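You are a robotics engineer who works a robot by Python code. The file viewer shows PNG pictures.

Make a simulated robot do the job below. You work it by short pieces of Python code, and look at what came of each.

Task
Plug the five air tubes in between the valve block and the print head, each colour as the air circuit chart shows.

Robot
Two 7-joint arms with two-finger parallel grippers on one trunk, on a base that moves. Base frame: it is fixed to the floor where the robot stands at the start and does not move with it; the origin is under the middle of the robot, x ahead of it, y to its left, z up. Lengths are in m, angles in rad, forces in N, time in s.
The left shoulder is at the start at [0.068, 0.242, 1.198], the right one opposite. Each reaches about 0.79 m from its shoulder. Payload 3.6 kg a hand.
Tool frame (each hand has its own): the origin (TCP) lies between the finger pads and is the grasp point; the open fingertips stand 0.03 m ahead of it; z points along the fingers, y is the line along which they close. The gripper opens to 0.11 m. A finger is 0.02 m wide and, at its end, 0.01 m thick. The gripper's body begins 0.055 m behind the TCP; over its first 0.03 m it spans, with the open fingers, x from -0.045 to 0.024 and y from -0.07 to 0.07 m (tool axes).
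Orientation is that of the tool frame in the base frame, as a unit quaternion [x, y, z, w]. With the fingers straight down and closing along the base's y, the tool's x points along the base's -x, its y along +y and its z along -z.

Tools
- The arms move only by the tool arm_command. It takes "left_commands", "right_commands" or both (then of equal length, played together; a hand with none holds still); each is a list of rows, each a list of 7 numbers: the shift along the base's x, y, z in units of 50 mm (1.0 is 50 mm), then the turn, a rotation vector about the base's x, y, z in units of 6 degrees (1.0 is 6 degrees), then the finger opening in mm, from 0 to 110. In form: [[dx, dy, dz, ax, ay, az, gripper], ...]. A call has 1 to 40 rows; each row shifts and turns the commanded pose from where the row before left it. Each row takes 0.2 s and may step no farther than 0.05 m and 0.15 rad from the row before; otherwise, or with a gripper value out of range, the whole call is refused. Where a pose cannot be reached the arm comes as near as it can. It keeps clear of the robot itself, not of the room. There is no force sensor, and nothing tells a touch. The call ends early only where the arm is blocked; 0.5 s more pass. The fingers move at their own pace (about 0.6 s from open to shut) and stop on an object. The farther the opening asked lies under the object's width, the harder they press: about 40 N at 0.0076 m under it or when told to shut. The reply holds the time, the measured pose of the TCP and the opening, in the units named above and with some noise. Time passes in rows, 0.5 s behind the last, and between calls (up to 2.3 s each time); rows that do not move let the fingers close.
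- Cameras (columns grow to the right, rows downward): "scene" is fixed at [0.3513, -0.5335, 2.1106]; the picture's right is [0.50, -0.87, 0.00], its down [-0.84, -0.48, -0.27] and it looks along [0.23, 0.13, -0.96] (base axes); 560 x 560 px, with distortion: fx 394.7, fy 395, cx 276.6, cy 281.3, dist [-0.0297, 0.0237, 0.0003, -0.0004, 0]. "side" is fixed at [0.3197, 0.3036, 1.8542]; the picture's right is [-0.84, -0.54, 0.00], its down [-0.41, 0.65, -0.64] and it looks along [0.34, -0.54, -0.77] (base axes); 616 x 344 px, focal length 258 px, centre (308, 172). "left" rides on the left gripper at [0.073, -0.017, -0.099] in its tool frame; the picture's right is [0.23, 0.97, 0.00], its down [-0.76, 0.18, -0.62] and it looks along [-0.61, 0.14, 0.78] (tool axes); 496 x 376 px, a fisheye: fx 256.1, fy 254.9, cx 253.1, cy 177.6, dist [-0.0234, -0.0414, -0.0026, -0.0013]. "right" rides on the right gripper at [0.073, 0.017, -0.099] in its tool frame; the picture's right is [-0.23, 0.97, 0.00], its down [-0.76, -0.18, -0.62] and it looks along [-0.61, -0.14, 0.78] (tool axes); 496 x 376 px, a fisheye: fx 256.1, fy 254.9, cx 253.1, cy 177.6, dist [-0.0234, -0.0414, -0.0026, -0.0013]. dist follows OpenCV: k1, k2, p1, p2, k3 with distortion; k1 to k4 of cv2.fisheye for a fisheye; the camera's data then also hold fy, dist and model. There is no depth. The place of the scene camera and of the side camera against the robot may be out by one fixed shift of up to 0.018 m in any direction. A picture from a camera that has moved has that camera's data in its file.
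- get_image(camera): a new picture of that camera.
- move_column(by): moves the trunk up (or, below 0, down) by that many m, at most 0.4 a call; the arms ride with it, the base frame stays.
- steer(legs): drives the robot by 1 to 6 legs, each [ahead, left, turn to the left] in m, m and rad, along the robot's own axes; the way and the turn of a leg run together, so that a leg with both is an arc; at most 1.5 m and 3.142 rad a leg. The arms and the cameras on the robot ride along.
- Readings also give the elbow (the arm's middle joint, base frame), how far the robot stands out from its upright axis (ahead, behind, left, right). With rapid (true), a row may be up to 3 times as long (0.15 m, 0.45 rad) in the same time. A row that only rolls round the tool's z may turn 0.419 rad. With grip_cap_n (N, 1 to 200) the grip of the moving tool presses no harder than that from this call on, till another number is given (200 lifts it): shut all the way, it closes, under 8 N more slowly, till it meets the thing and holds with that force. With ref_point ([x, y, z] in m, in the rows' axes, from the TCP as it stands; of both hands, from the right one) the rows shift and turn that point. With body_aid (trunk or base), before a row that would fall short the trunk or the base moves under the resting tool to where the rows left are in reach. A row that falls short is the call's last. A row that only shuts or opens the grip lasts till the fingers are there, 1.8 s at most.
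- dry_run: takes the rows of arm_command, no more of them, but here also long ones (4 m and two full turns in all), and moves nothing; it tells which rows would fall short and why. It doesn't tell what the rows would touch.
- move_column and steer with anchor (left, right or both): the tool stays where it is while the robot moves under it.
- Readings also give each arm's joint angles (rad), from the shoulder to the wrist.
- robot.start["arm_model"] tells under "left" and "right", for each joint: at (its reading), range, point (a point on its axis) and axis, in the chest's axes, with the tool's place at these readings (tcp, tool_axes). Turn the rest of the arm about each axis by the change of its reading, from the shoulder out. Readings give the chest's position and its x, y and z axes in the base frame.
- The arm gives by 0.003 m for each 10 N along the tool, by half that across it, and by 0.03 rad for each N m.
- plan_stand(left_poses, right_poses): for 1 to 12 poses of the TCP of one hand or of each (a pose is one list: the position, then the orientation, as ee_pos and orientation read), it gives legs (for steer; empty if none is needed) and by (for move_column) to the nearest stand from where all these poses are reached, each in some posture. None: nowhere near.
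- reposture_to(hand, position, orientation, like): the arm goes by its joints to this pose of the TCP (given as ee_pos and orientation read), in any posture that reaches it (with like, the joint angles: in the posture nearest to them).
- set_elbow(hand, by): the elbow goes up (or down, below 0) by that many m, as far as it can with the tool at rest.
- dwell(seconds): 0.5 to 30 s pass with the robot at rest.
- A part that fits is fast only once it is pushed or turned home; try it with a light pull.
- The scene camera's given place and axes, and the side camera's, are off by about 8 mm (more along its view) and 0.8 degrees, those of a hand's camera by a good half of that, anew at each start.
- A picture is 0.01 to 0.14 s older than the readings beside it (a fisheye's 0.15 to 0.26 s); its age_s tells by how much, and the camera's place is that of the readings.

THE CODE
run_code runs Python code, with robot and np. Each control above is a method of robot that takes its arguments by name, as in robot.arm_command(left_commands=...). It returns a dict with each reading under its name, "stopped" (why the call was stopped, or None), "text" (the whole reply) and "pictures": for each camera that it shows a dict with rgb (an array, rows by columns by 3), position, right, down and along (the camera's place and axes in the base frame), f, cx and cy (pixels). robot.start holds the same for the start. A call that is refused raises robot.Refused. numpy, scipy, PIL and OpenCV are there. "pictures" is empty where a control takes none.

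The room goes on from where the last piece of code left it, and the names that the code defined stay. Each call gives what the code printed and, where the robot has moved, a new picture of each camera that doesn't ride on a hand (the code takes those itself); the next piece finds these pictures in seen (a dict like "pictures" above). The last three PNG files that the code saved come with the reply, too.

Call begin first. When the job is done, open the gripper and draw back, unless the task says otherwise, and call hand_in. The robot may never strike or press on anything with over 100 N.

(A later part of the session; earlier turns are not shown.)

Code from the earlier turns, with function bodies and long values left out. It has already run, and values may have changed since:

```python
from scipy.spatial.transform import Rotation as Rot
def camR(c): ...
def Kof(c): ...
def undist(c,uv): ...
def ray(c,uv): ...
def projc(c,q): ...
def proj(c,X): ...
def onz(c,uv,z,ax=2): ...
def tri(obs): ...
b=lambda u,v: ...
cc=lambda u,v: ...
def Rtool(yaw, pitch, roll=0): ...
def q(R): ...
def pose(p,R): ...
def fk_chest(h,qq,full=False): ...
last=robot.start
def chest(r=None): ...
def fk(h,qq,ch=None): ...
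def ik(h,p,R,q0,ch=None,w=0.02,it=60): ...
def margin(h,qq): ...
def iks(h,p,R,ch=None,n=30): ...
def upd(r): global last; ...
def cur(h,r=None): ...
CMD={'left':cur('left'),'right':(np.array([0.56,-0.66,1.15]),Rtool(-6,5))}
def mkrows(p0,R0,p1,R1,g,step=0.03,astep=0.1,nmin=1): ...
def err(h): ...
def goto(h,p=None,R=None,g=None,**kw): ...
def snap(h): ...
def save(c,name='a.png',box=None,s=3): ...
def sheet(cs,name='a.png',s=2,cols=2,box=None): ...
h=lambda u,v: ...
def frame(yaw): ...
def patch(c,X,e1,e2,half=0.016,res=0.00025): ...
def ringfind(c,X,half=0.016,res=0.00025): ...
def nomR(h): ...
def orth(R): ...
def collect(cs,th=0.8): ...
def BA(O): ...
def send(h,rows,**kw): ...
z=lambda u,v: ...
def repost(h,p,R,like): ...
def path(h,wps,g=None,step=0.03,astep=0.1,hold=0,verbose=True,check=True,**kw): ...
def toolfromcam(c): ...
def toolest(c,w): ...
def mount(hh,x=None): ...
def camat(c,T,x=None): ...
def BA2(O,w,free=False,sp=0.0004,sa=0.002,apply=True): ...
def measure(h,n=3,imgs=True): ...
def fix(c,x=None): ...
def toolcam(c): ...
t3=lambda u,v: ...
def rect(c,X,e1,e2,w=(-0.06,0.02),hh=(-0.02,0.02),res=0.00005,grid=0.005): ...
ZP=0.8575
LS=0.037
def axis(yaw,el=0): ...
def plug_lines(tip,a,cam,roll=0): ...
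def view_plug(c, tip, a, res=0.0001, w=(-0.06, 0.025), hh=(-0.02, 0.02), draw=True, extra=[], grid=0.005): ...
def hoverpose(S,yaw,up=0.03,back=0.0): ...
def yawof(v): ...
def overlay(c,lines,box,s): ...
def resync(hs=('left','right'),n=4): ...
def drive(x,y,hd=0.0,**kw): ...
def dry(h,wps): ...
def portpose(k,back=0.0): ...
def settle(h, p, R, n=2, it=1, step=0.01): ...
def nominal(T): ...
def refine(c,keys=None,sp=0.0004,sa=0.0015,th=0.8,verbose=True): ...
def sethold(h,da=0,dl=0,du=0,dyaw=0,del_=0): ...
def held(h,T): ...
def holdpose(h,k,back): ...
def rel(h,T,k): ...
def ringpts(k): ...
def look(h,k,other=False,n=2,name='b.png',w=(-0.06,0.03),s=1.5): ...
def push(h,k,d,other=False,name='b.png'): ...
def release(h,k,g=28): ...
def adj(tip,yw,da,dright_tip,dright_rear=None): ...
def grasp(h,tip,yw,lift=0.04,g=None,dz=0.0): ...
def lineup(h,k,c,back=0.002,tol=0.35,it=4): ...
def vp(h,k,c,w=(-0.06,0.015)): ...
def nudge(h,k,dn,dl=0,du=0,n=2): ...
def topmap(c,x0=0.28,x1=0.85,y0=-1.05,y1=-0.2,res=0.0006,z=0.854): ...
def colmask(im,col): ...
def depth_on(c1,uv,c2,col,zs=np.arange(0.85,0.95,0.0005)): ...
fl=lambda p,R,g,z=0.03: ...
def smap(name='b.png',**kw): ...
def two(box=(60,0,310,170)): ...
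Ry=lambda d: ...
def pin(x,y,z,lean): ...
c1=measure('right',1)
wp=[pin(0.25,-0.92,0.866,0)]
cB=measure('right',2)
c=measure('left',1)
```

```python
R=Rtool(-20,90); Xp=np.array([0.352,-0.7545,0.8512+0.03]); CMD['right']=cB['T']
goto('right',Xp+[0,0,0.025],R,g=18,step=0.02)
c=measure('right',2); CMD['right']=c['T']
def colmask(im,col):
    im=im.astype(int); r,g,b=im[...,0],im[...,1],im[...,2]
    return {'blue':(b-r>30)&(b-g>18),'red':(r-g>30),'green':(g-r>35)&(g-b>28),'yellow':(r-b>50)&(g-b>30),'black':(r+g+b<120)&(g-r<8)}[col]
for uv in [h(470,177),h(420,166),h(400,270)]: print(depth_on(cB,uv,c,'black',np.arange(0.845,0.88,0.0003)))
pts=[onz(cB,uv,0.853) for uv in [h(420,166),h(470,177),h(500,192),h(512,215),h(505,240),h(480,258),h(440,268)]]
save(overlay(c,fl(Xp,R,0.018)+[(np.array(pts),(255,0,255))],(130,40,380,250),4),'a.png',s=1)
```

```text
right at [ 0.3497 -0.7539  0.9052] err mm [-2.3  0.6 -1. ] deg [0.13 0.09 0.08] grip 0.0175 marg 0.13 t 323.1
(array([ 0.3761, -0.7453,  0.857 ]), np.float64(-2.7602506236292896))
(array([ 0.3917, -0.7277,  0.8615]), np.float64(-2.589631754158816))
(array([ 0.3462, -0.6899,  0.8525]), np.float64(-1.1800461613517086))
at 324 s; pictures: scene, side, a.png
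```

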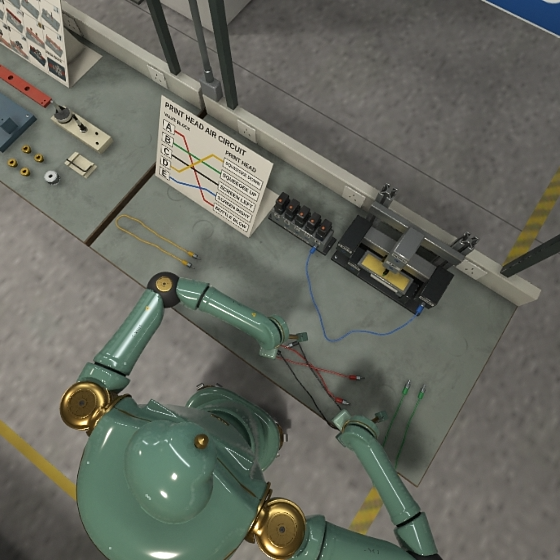

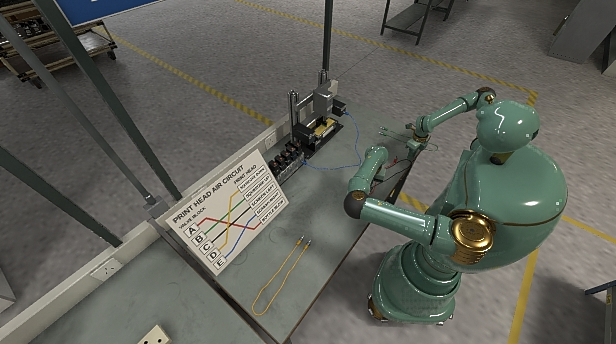

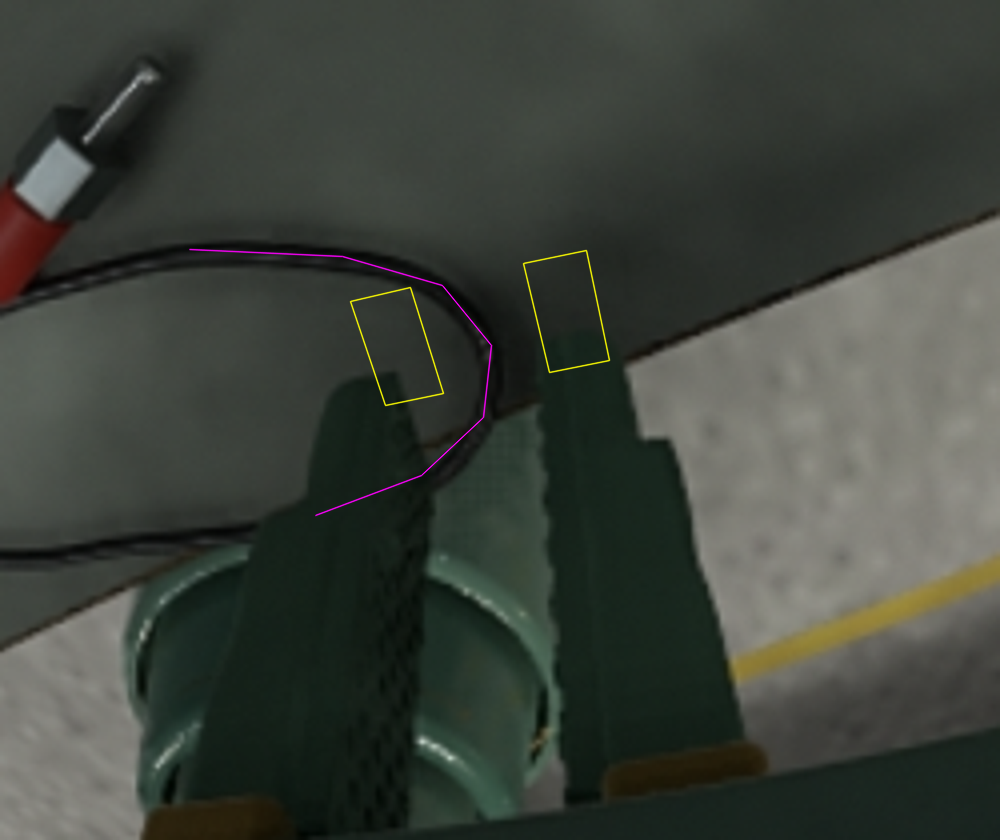

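```python
R=Rtool(-28,90); Xp=Xp+[-0.003,0.002,0]
goto('right',Xp+[0,0,0.0005],R,step=0.005)
goto('right',g=1,hold=2,check=False)
wp=[([0.36,-0.77,0.96],R),([0.43,-0.73,1.07],Ry(-10)@R),([0.47,-0.70,1.13],Ry(-15)@R)]
print(dry('right',wp))
path('right',wp,step=0.01)
c1=measure('right',1); save(c1,'a.png',s=1.5); smap(x0=0.3,x1=0.65,y0=-0.95,y1=-0.35,res=0.0006);
```

```text
right at [ 0.3505 -0.7534  0.8802] err mm [ 1.5 -0.9 -1.5] deg [0.17 0.19 0.34] grip 0.0175 marg 0.17 t 325.5
right at [ 0.3507 -0.7529  0.8802] err mm [ 1.7 -0.4 -1.5] deg [ 0.17  0.19 -0.13] grip 0.0029 marg 0.17 t 326.4
every row is in reach
right at [ 0.4711 -0.6979  1.1311] err mm [1.1 2.1 1.1] deg [ 0.05 -0.05 -0.12] grip 0.0028 marg 0.36 t 333.1
at 334 s; pictures: scene, side, a.png, b.png
```

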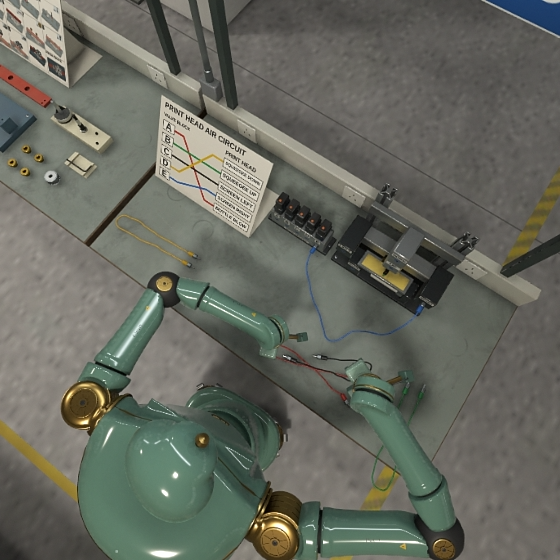

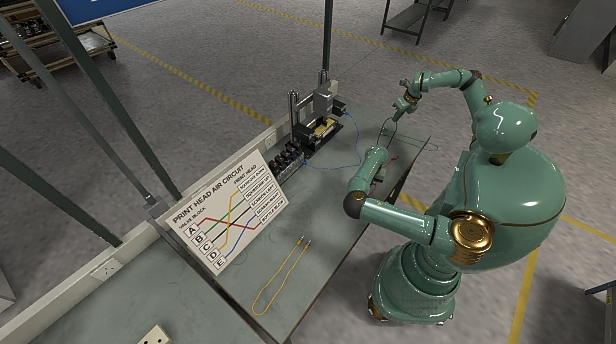

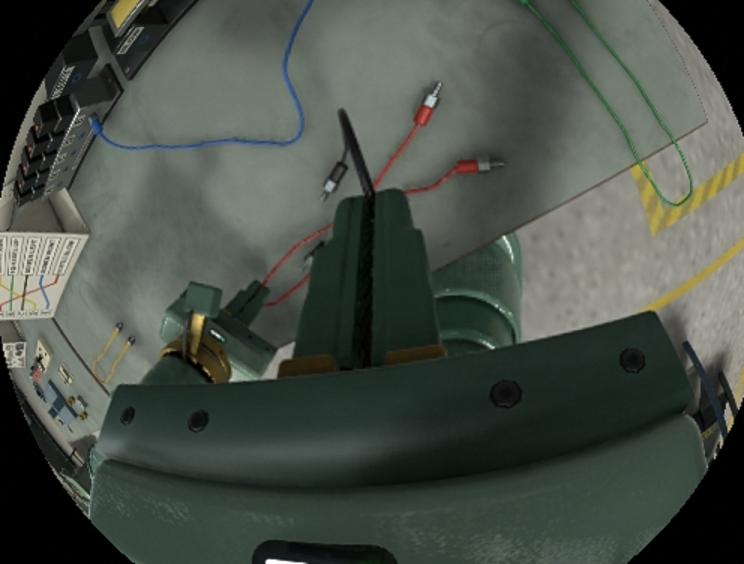

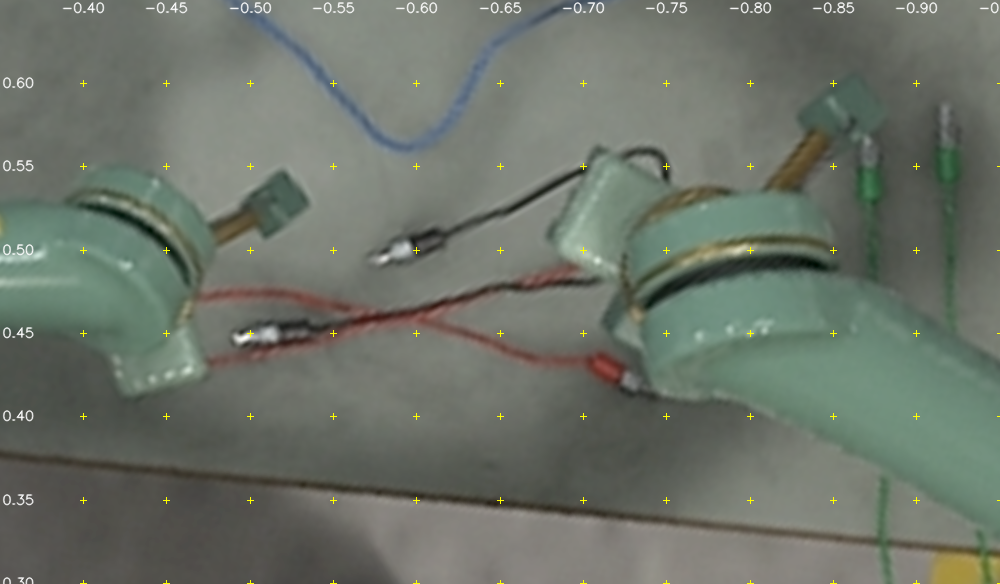

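```python
wp=[([0.48,-0.66,1.2],Ry(-25)@Rtool(-40,90)),([0.50,-0.68,1.27],Ry(-35)@Rtool(-70,90))]
print(dry('right',wp))
path('right',wp,step=0.008,astep=0.05)
c=smap('a.png',x0=0.3,x1=0.65,y0=-0.95,y1=-0.35,res=0.0007)
save(robot.get_image(camera='side')['pictures']['side'],'c.png',box=(330,60,470,220),s=5)
```

```text
every row is in reach
right at [ 0.5012 -0.68    1.2707] err mm [1.2 0.  0.7] deg [-0.14 -0.13 -0.06] grip 0.0028 marg 0.49 t 338.5
at 339 s; pictures: scene, side, a.png, c.png
```

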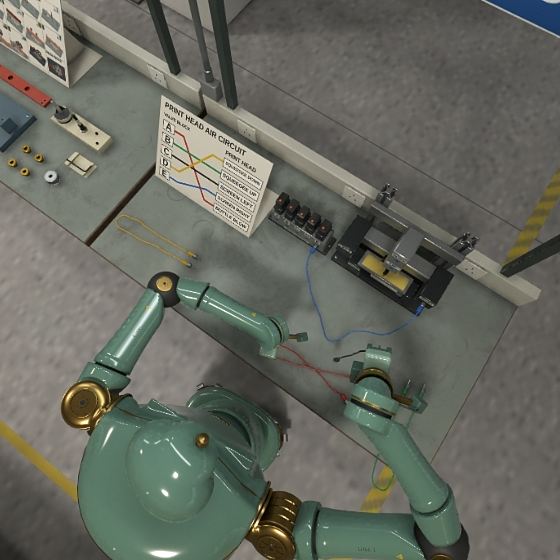

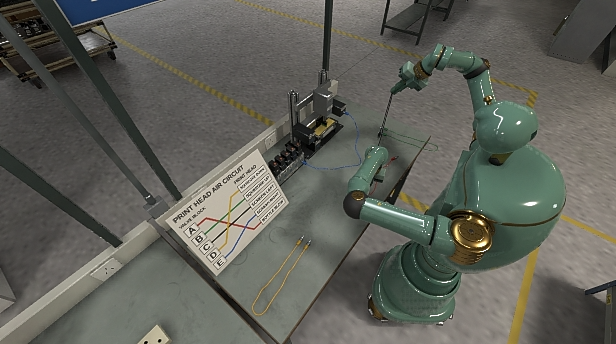

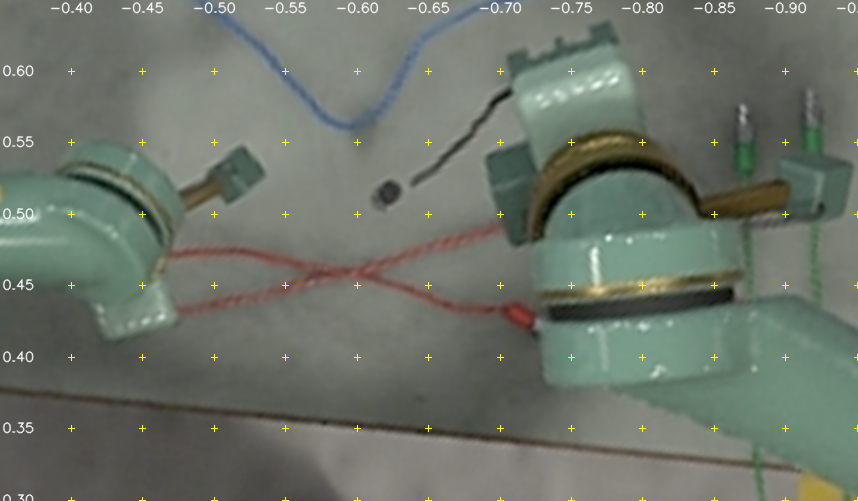

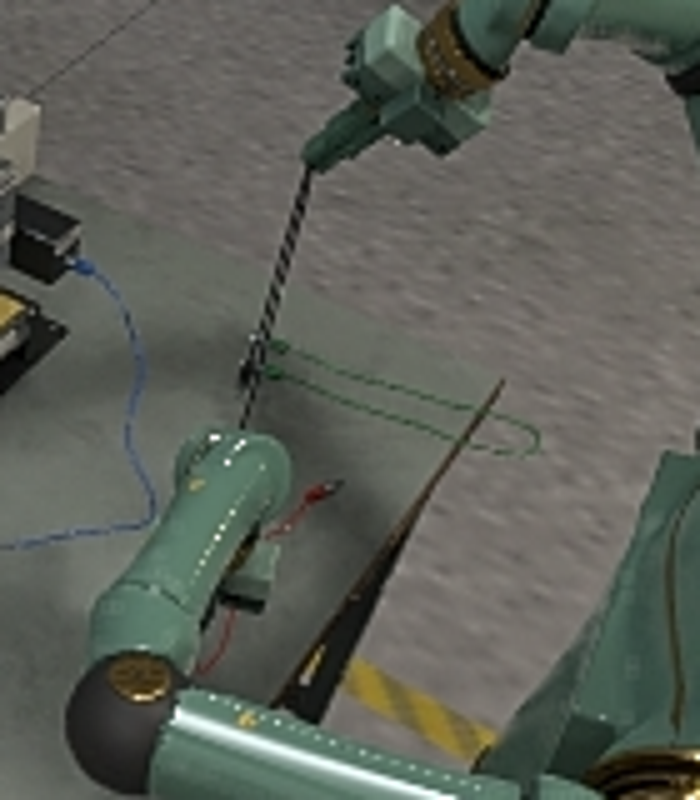

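```python
path('left',[([0.45,-0.3,0.905],None),([0.43,-0.19,0.886],None)],step=0.015)
goto('left',g=16,hold=2,check=False)
path('left',[([0.43,-0.19,0.96],None),([0.48,-0.15,1.06],Rtool(-60,55))],step=0.02)
def pin2(x,y,z,lean,yaw=-135):
    R=Rot.from_euler('z',-30,degrees=True).as_matrix()@Ry(-lean)@Rtool(yaw+30,90); return np.array([x,y,z])-R@[0,0,0.028],R
wp=[pin2(0.62,-0.80,1.245,35)]
lay=[pin2(0.61,-0.79,1.18,35),pin2(0.55,-0.73,1.12,30),pin2(0.47,-0.65,1.03,20),pin2(0.42,-0.60,0.93,10),pin2(0.365,-0.545,0.865,0)]
print(dry('right',wp+lay))
path('right',wp,step=0.008,astep=0.05)
upd(robot.dwell(seconds=5))
smap();
```

```text
left at [ 0.4334 -0.19    0.8845] err mm [ 3.4  0.  -1.5] deg [-0.09  0.07 -0.21] grip 0.0022 marg 0.23 t 345.7
left at [ 0.4318 -0.1902  0.8848] err mm [ 1.8 -0.2 -1.2] deg [-0.02  0.16 -0.21] grip 0.0159 marg 0.23 t 346.6
left at [ 0.4798 -0.1506  1.0588] err mm [-0.2 -0.6 -1.2] deg [-0.39  0.03  0.13] grip 0.0159 marg -0.01 t 349.4
every row is in reach
right at [ 0.6075 -0.7921  1.2681] err mm [ 1.4 -0.1  0.2] deg [-0.21  0.07  0.05] grip 0.0029 marg 0.59 t 354.2
at 359 s; pictures: scene, side, b.png
```

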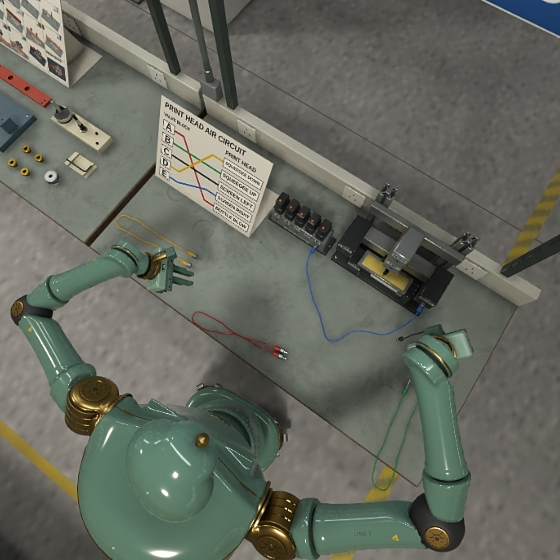

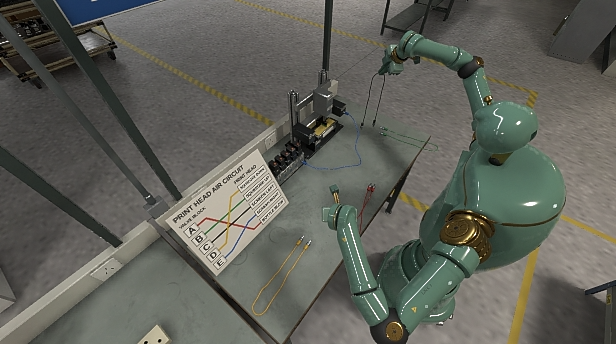

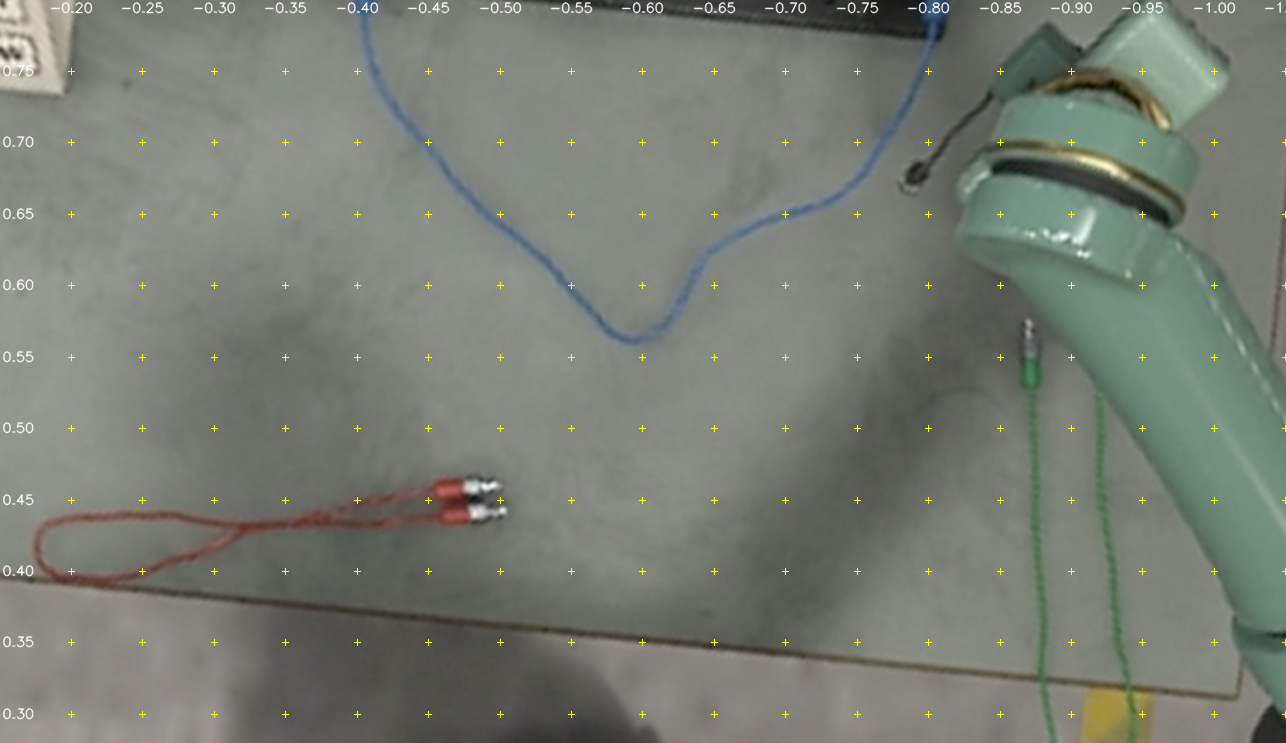

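```python
lay=[pin2(0.59,-0.785,1.20,35),pin2(0.575,-0.77,1.16,35),pin2(0.52,-0.71,1.11,30),pin2(0.45,-0.64,1.02,20),pin2(0.40,-0.59,0.93,10),pin2(0.36,-0.555,0.866,0)]
print(dry('right',lay))
path('right',lay,step=0.014,astep=0.06)
smap();
```

```text
every row is in reach
right at [ 0.3622 -0.5535  0.8932] err mm [ 2.2  1.5 -0.8] deg [-0.11 -0.04  0.28] grip 0.0027 marg 0.21 t 370.1
at 370 s; pictures: scene, side, b.png
```

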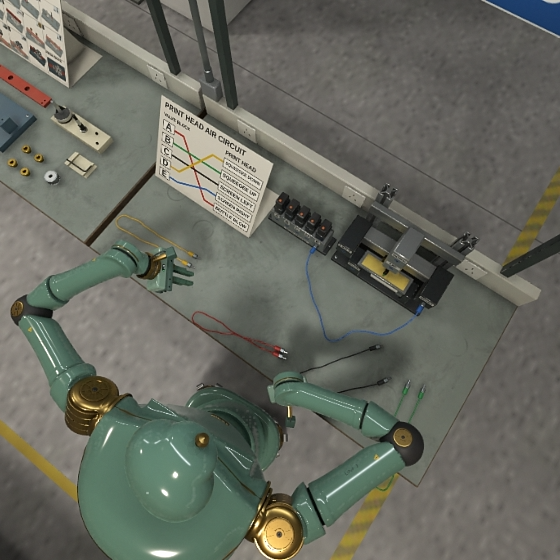

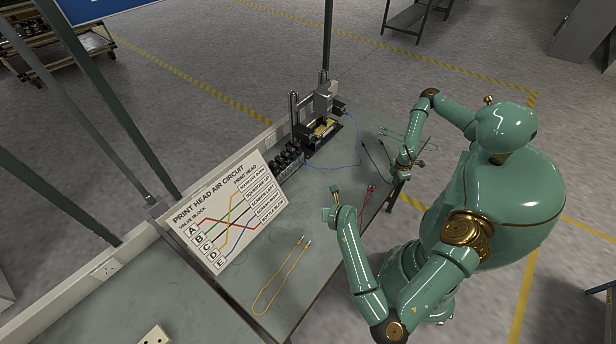

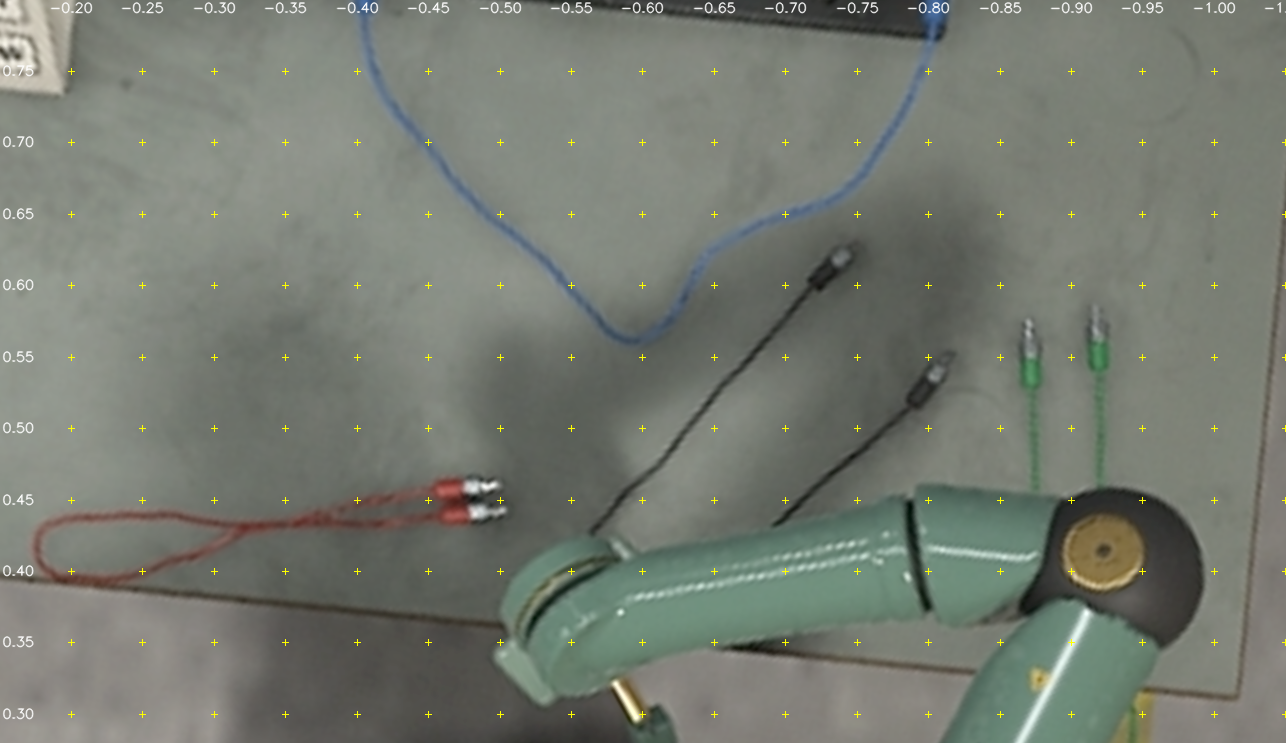

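```python
path('right',[pin2(0.355,-0.525,0.858,0)],step=0.008)
goto('right',g=16,hold=2,check=False)
wp=[pin2(0.355,-0.525,0.93,0),([0.46,-0.7,1.03],Rtool(-70,80)),([0.52,-0.82,1.08],Rtool(-10,50))]
print(dry('right',wp))
path('right',wp,step=0.025)
print(last['right_joint angles'])
S=np.array([0.458,-0.466,ZP]); p,R=hoverpose(S,-85,0.04)
wp=[([0.47,-0.35,1.0],Rtool(-75,50)),(p,R)]
print(dry('left',wp))
path('left',wp,g=26)
cB=measure('left',2); print(last['left_joint angles'])
save(cB,'a.png',s=2); smap();
```

```text
right at [ 0.3576 -0.5238  0.8864] err mm [2.6 1.2 0.4] deg [-0.21 -0.09  0.28] grip 0.0028 marg 0.25 t 371.2
right at [ 0.3571 -0.5234  0.8866] err mm [2.1 1.6 0.6] deg [-0.11 -0.04  0.28] grip 0.0158 marg 0.25 t 372.2
every row is in reach
right at [ 0.5219 -0.8194  1.0804] err mm [1.9 0.6 0.4] deg [-0.1  -0.13 -0.16] grip 0.0158 marg 0.31 t 378.1
[1.77, 1.454, -1.51, 2.206, 1.503, -1.489, -1.71]
left hand would fall short: row 2 (row 2: joint 7 at its end (1 is at the shoulder); short by 0.04 m and 0.07 rad; another posture of the arm reaches the last pose; with body_aid the robot looks for a place from which the rows are in reach)
left at [ 0.4568 -0.4512  0.9191] err mm [ 0.1  0.4 -0.3] deg [-0.21 -0.14 -0.03] grip 0.026 marg 0.01 t 381.4
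[1.709, 0.487, -2.039, 1.943, 1.454, -0.405, -2.997]
at 382 s; pictures: scene, side, a.png, b.png
```

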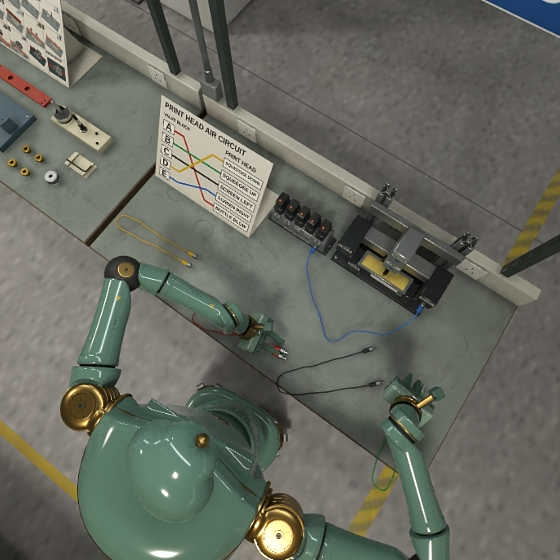

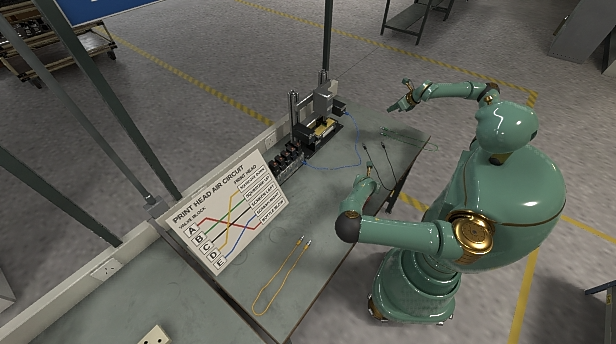

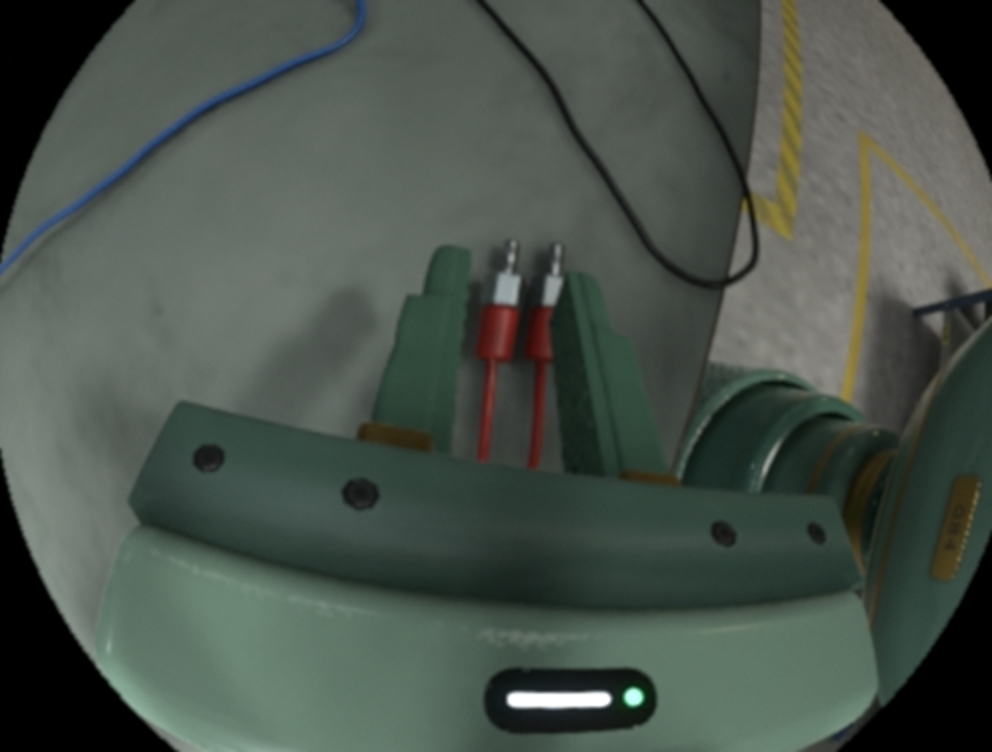

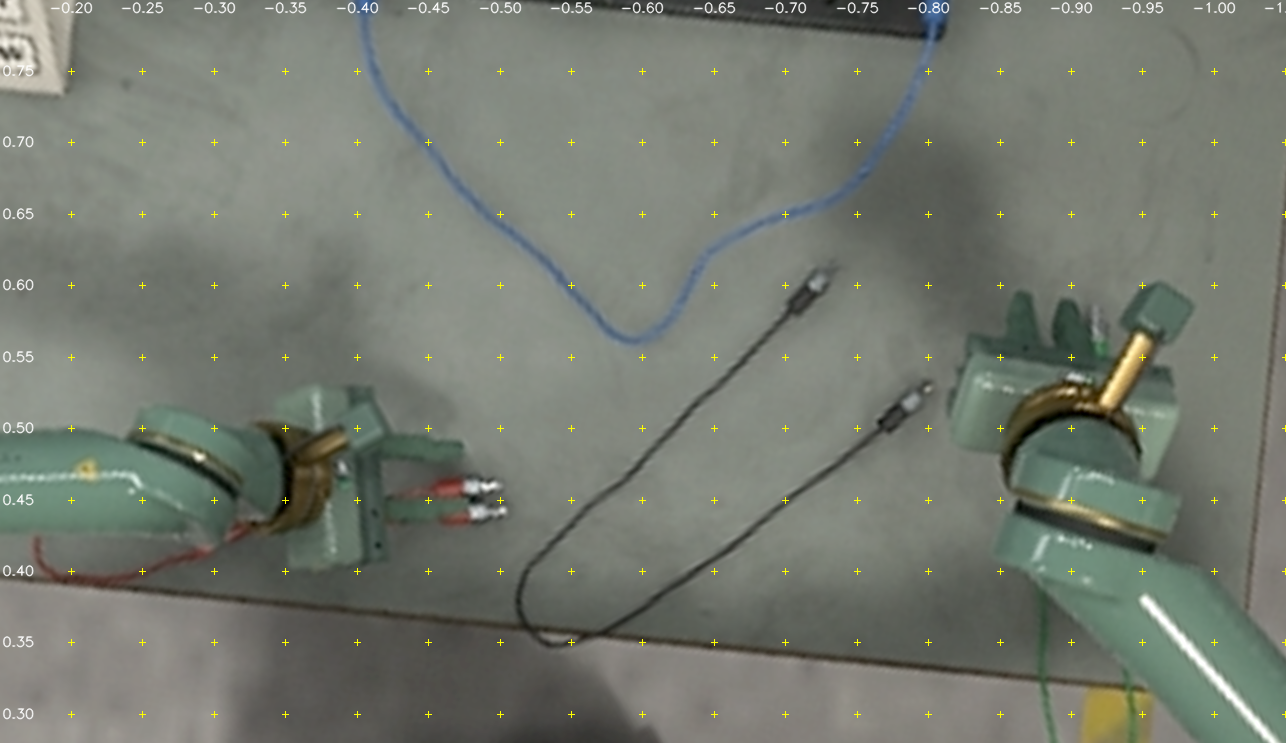

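```python
goto('left',CMD['left'][0]+[0,0.0,0.05],Rtool(-78,45))
drive(0.05,-0.27,anchor='left')
print(last['left_joint angles'])
r=upd(robot.set_elbow(hand='left',by=0.04)); print(last['left_joint angles'])
print(dry('left',[hoverpose(S,-85,0.04),hoverpose(S,-85,0.0)]))
save(topmap(cB,x0=0.40,x1=0.50,y0=-0.52,y1=-0.38,res=0.00012),'b.png',s=1)
for uv in [(512,243),(494,361),(558,245),(541,363),(487,420),(537,420)]: print(onz(cB,h(*uv),ZP))
```

```text
left at [ 0.4582 -0.4516  0.9706] err mm [ 1.5 -0.   1.2] deg [-0.14 -0.02 -0.14] grip 0.026 marg 0.38 t 383.3
base [0.054, -0.2734, 0.005] None [ 0.4563 -0.4553  0.9694] [ 0.5343 -0.6694  1.0802]
[1.709, 0.052, -1.852, 1.74, 1.258, -0.672, -2.361]
[1.834, 0.007, -1.977, 1.74, 1.211, -0.524, -2.262]
every row is in reach
[ 0.4585 -0.5004  0.8575]
[ 0.4535 -0.4543  0.8575]
[ 0.4408 -0.5052  0.8575]
[ 0.4363 -0.4582  0.8575]
[ 0.4505 -0.4326  0.8575]
[ 0.4325 -0.4372  0.8575]
at 390 s; pictures: scene, side, b.png
```

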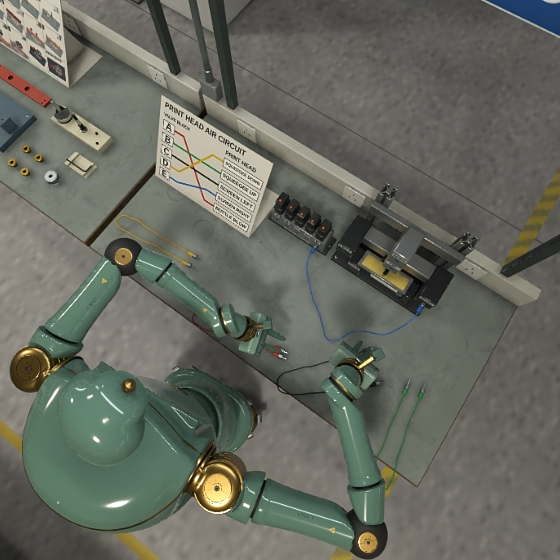

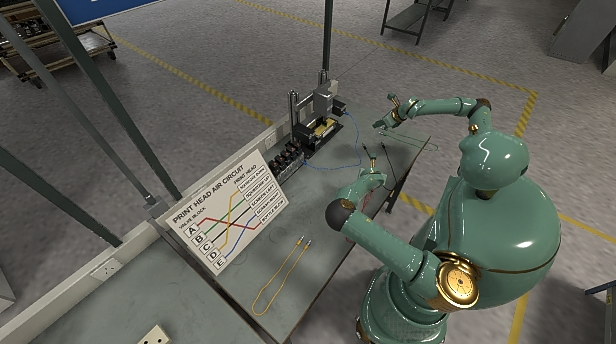

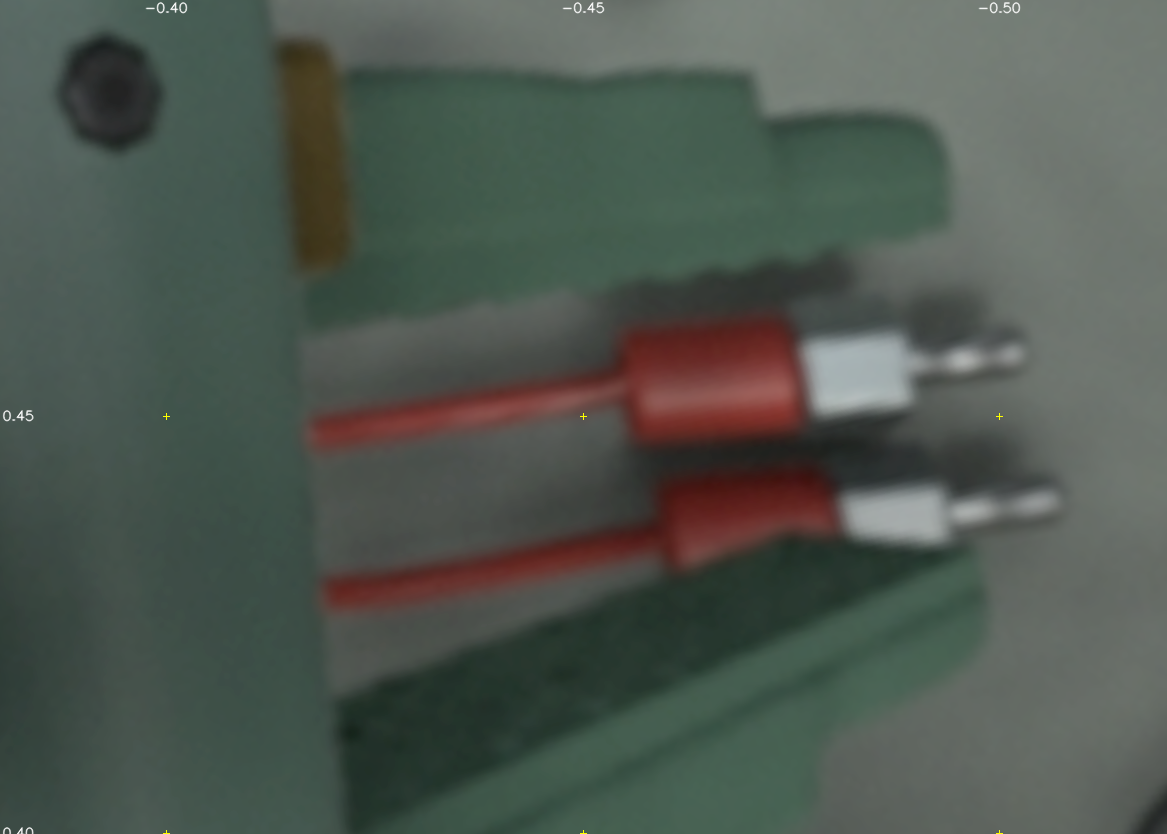

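```python
Xt=np.array([0.4321,-0.435,ZP])
p,R=hoverpose(Xt,-82,0.0)
goto('left',p+[0,0,0.015],R,g=7,step=0.015)
c=measure('left',3); print((c['T'][0]-CMD['left'][0])*1000); CMD['left']=c['T']
goto('left',p+[0,0,0.0003],R,step=0.004)
c1=measure('left',2); print((c1['T'][0]-p)*1000)
goto('left',g=1,hold=2,check=False)
goto('left',p+[-0.026,0.012,0.001],Rtool(-72,45),step=0.006,astep=0.04)
goto('left',g=10,hold=2,check=False)
goto('left',CMD['left'][0]+[0,0,0.03],step=0.01)
goto('left',*hoverpose([0.455,-0.463,ZP],-84,0.03),g=26)
c2=measure('left',2)
sheet([c1,c2],s=2)
tip=np.array([0.4585,-0.5004,ZP]); yw=-84
save(view_plug(c2,tip,axis(yw),hh=(-0.02,0.05)),'b.png',s=1)
```

```text
left at [ 0.428 -0.42   0.895] err mm [-2.1  0.6  0.6] deg [-0.03  0.1   0.3 ] grip 0.0066 marg 0.51 t 391.3
[-1.0166 -0.4798  1.4309]
left at [ 0.4313 -0.4207  0.8786] err mm [ 1.2 -0.1 -1.1] deg [-0.    0.18 -0.35] grip 0.0066 marg 0.5 t 394.1
[ 0.6584 -0.054   0.285 ]
left at [ 0.431  -0.4205  0.8789] err mm [ 0.9  0.1 -0.8] deg [ 0.2  -0.13 -0.31] grip 0.0027 marg 0.5 t 396.1
left at [ 0.4069 -0.4083  0.8798] err mm [ 2.8  0.3 -0.6] deg [ 0.22  0.1  -0.41] grip 0.0025 marg 0.56 t 397.6
left at [ 0.4054 -0.4093  0.8802] err mm [ 1.3 -0.7 -0.2] deg [ 0.4   0.16 -0.34] grip 0.0091 marg 0.56 t 398.5
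left at [ 0.4042 -0.407   0.9103] err mm [ 0.1  1.6 -0.1] deg [ 0.4   0.16 -0.34] grip 0.0091 marg 0.53 t 399.7
left at [ 0.4544 -0.4479  0.9088] err mm [ 0.9  0.7 -0.6] deg [ 0.12 -0.09 -0.08] grip 0.0259 marg 0.4 t 400.8
at 402 s; pictures: scene, side, a.png, b.png
```

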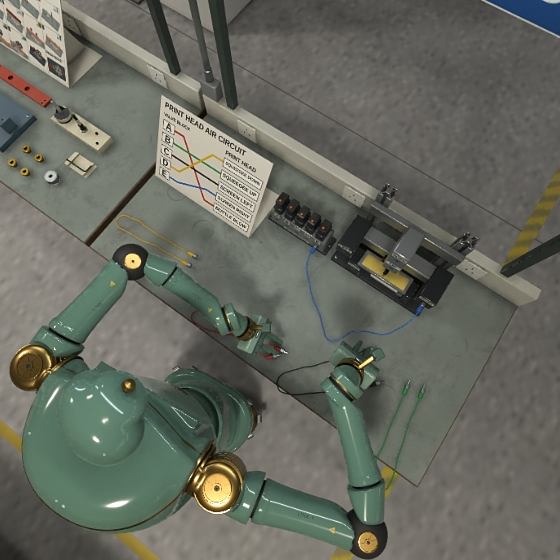

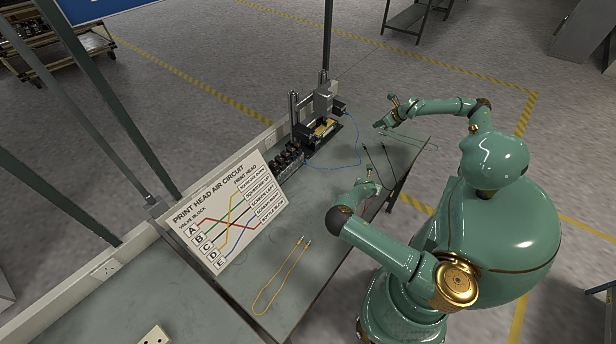

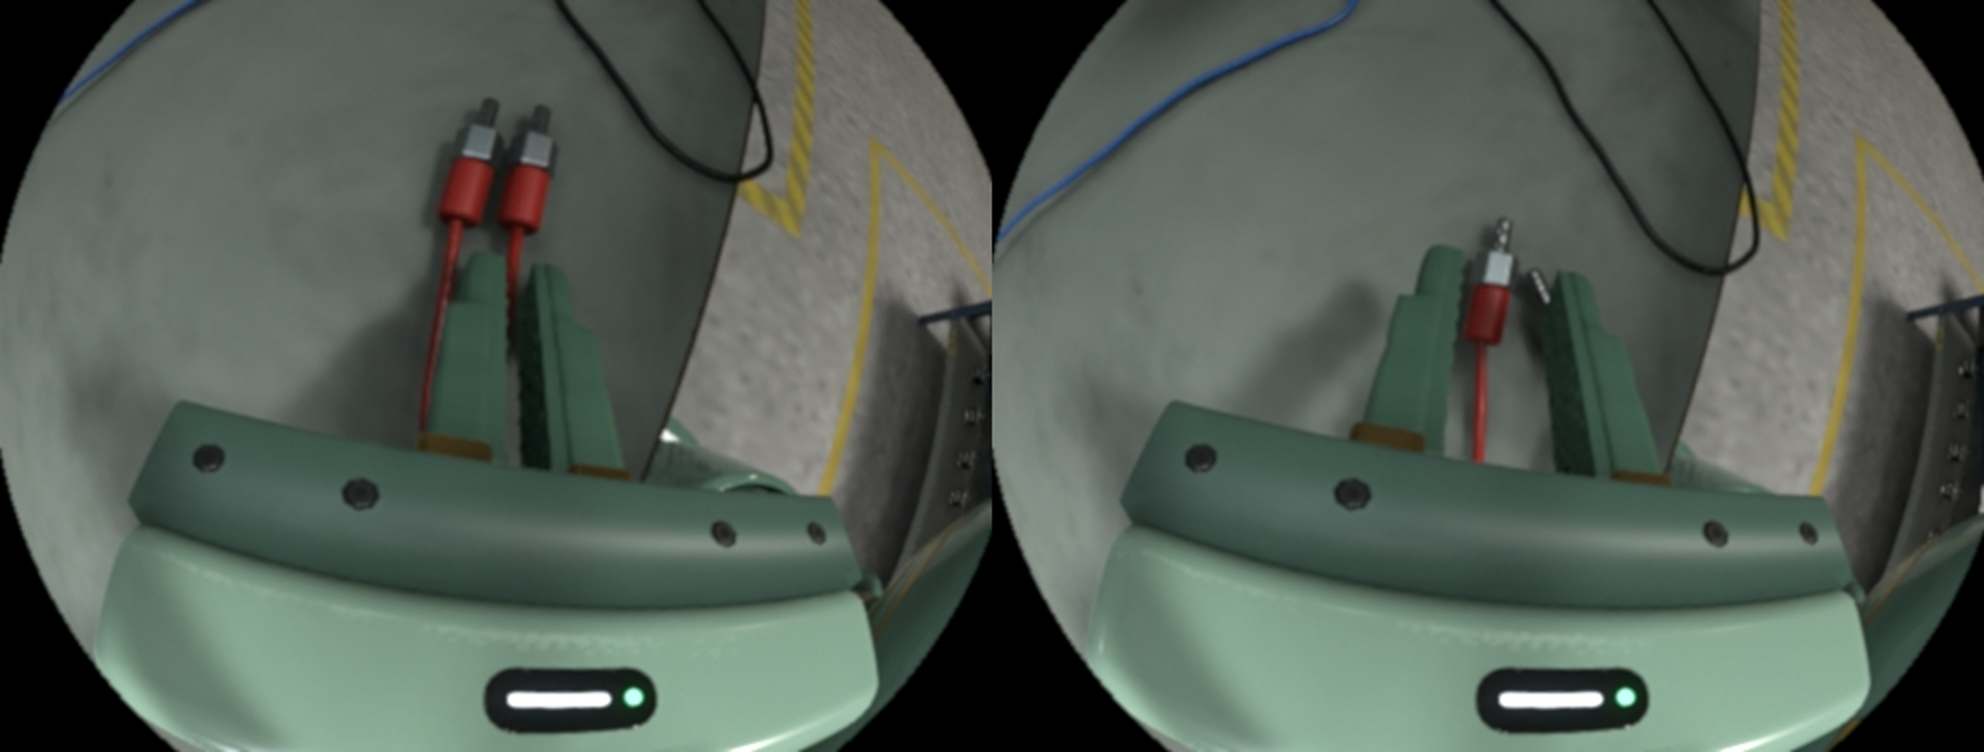

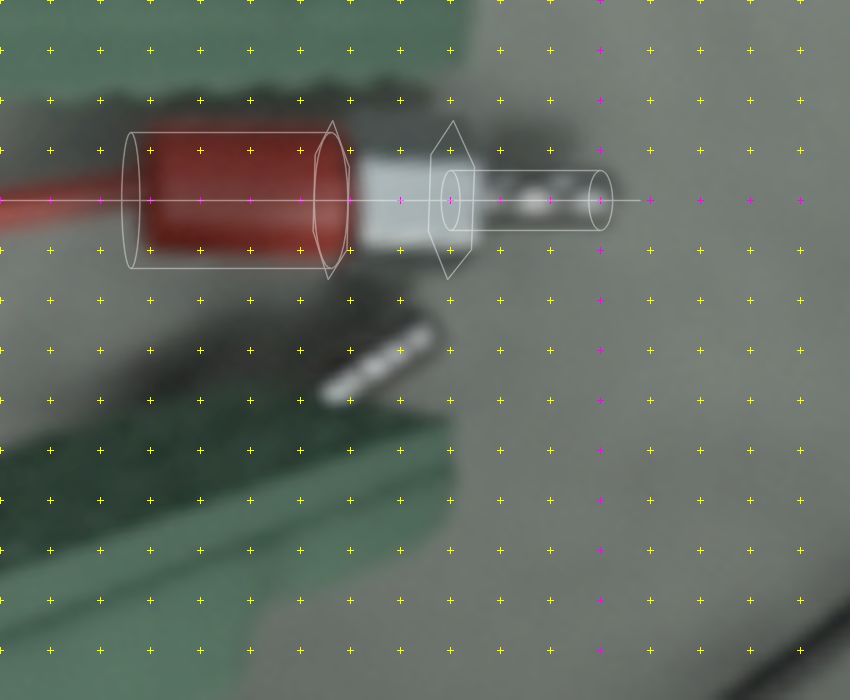

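```python
tip,yw=adj(tip,yw,1.0,-0.3,-1.6)
CMD['left']=c2['T']
pp=p+[-0.026,0.012,0.0005]; Rp=Rtool(-72,45)
goto('left',pp+[0,0,0.025],Rp,g=16,step=0.015)
goto('left',pp,Rp,step=0.006)
goto('left',g=1,hold=2,check=False)
goto('left',pp+[-0.003,0.035,0.001],step=0.006)
goto('left',g=12,hold=2,check=False)
goto('left',CMD['left'][0]+[0,0,0.03],step=0.01)
goto('left',*hoverpose(tip-LS*axis(yw),yw,0.03),g=24)
c2=measure('left',2)
save(view_plug(c2,tip,axis(yw),w=(-0.09,0.02),hh=(-0.02,0.04)),'b.png',s=1)
```

```text
left at [ 0.4051 -0.4095  0.9043] err mm [ 1.  -0.9 -0.6] deg [ 0.3   0.1  -0.23] grip 0.0162 marg 0.54 t 403.9
left at [ 0.4044 -0.4082  0.8785] err mm [ 0.3  0.4 -1.4] deg [ 0.3   0.1  -0.23] grip 0.0162 marg 0.57 t 405.2
left at [ 0.4048 -0.4084  0.8782] err mm [ 0.7  0.2 -1.7] deg [ 0.25  0.13 -0.35] grip 0.0021 marg 0.57 t 406.2
left at [ 0.4005 -0.3744  0.879 ] err mm [-0.6 -0.8 -1.9] deg [ 0.25  0.13 -0.35] grip 0.0021 marg 0.49 t 407.7
left at [ 0.401  -0.3749  0.8793] err mm [-0.1 -1.3 -1.6] deg [ 0.31  0.22 -0.38] grip 0.0116 marg 0.49 t 408.7
left at [ 0.4013 -0.3723  0.9099] err mm [ 0.2  1.3 -1. ] deg [ 0.36  0.18 -0.25] grip 0.0116 marg 0.43 t 409.7
left at [ 0.4546 -0.4501  0.9085] err mm [-0.3 -0.1 -0.9] deg [ 0.34 -0.28  0.18] grip 0.0234 marg 0.36 t 411.0
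at 412 s; pictures: scene, side, b.png
```

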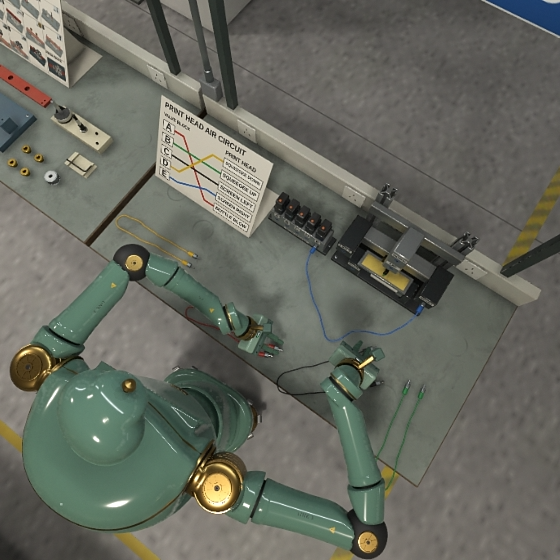

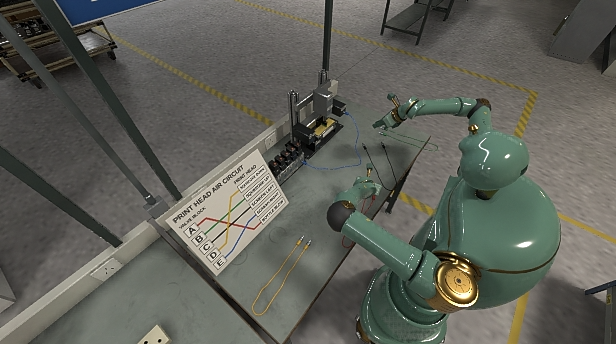

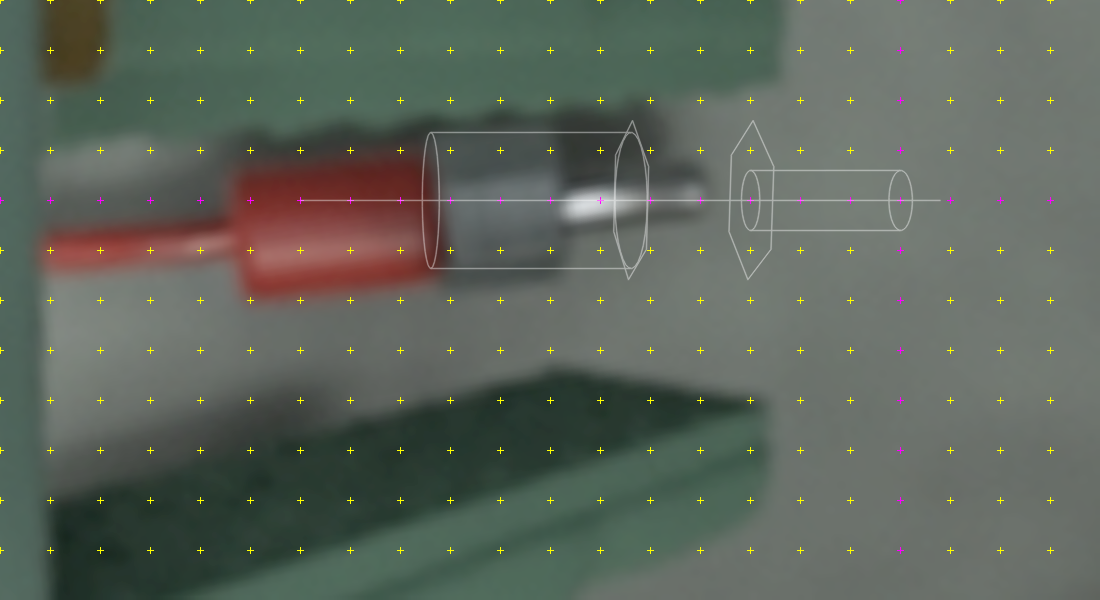

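```python
tip,yw=adj(tip,yw,-20,-0.8,3.6)
CMD['left']=c2['T']
goto('left',*hoverpose(tip-LS*axis(yw),yw,0.03),g=80)
c2=measure('left',2)
save(view_plug(c2,tip,axis(yw),w=(-0.09,0.02),hh=(-0.02,0.06)),'b.png',s=1); smap('a.png',x0=0.3,x1=0.6,y0=-0.6,y1=-0.05,res=0.0007);
```

```text
left at [ 0.4498 -0.4287  0.909 ] err mm [ 0.4  1.9 -0.4] deg [-0.17  0.48 -0.33] grip 0.0796 marg 0.48 t 413.0
at 414 s; pictures: scene, side, b.png, a.png
```

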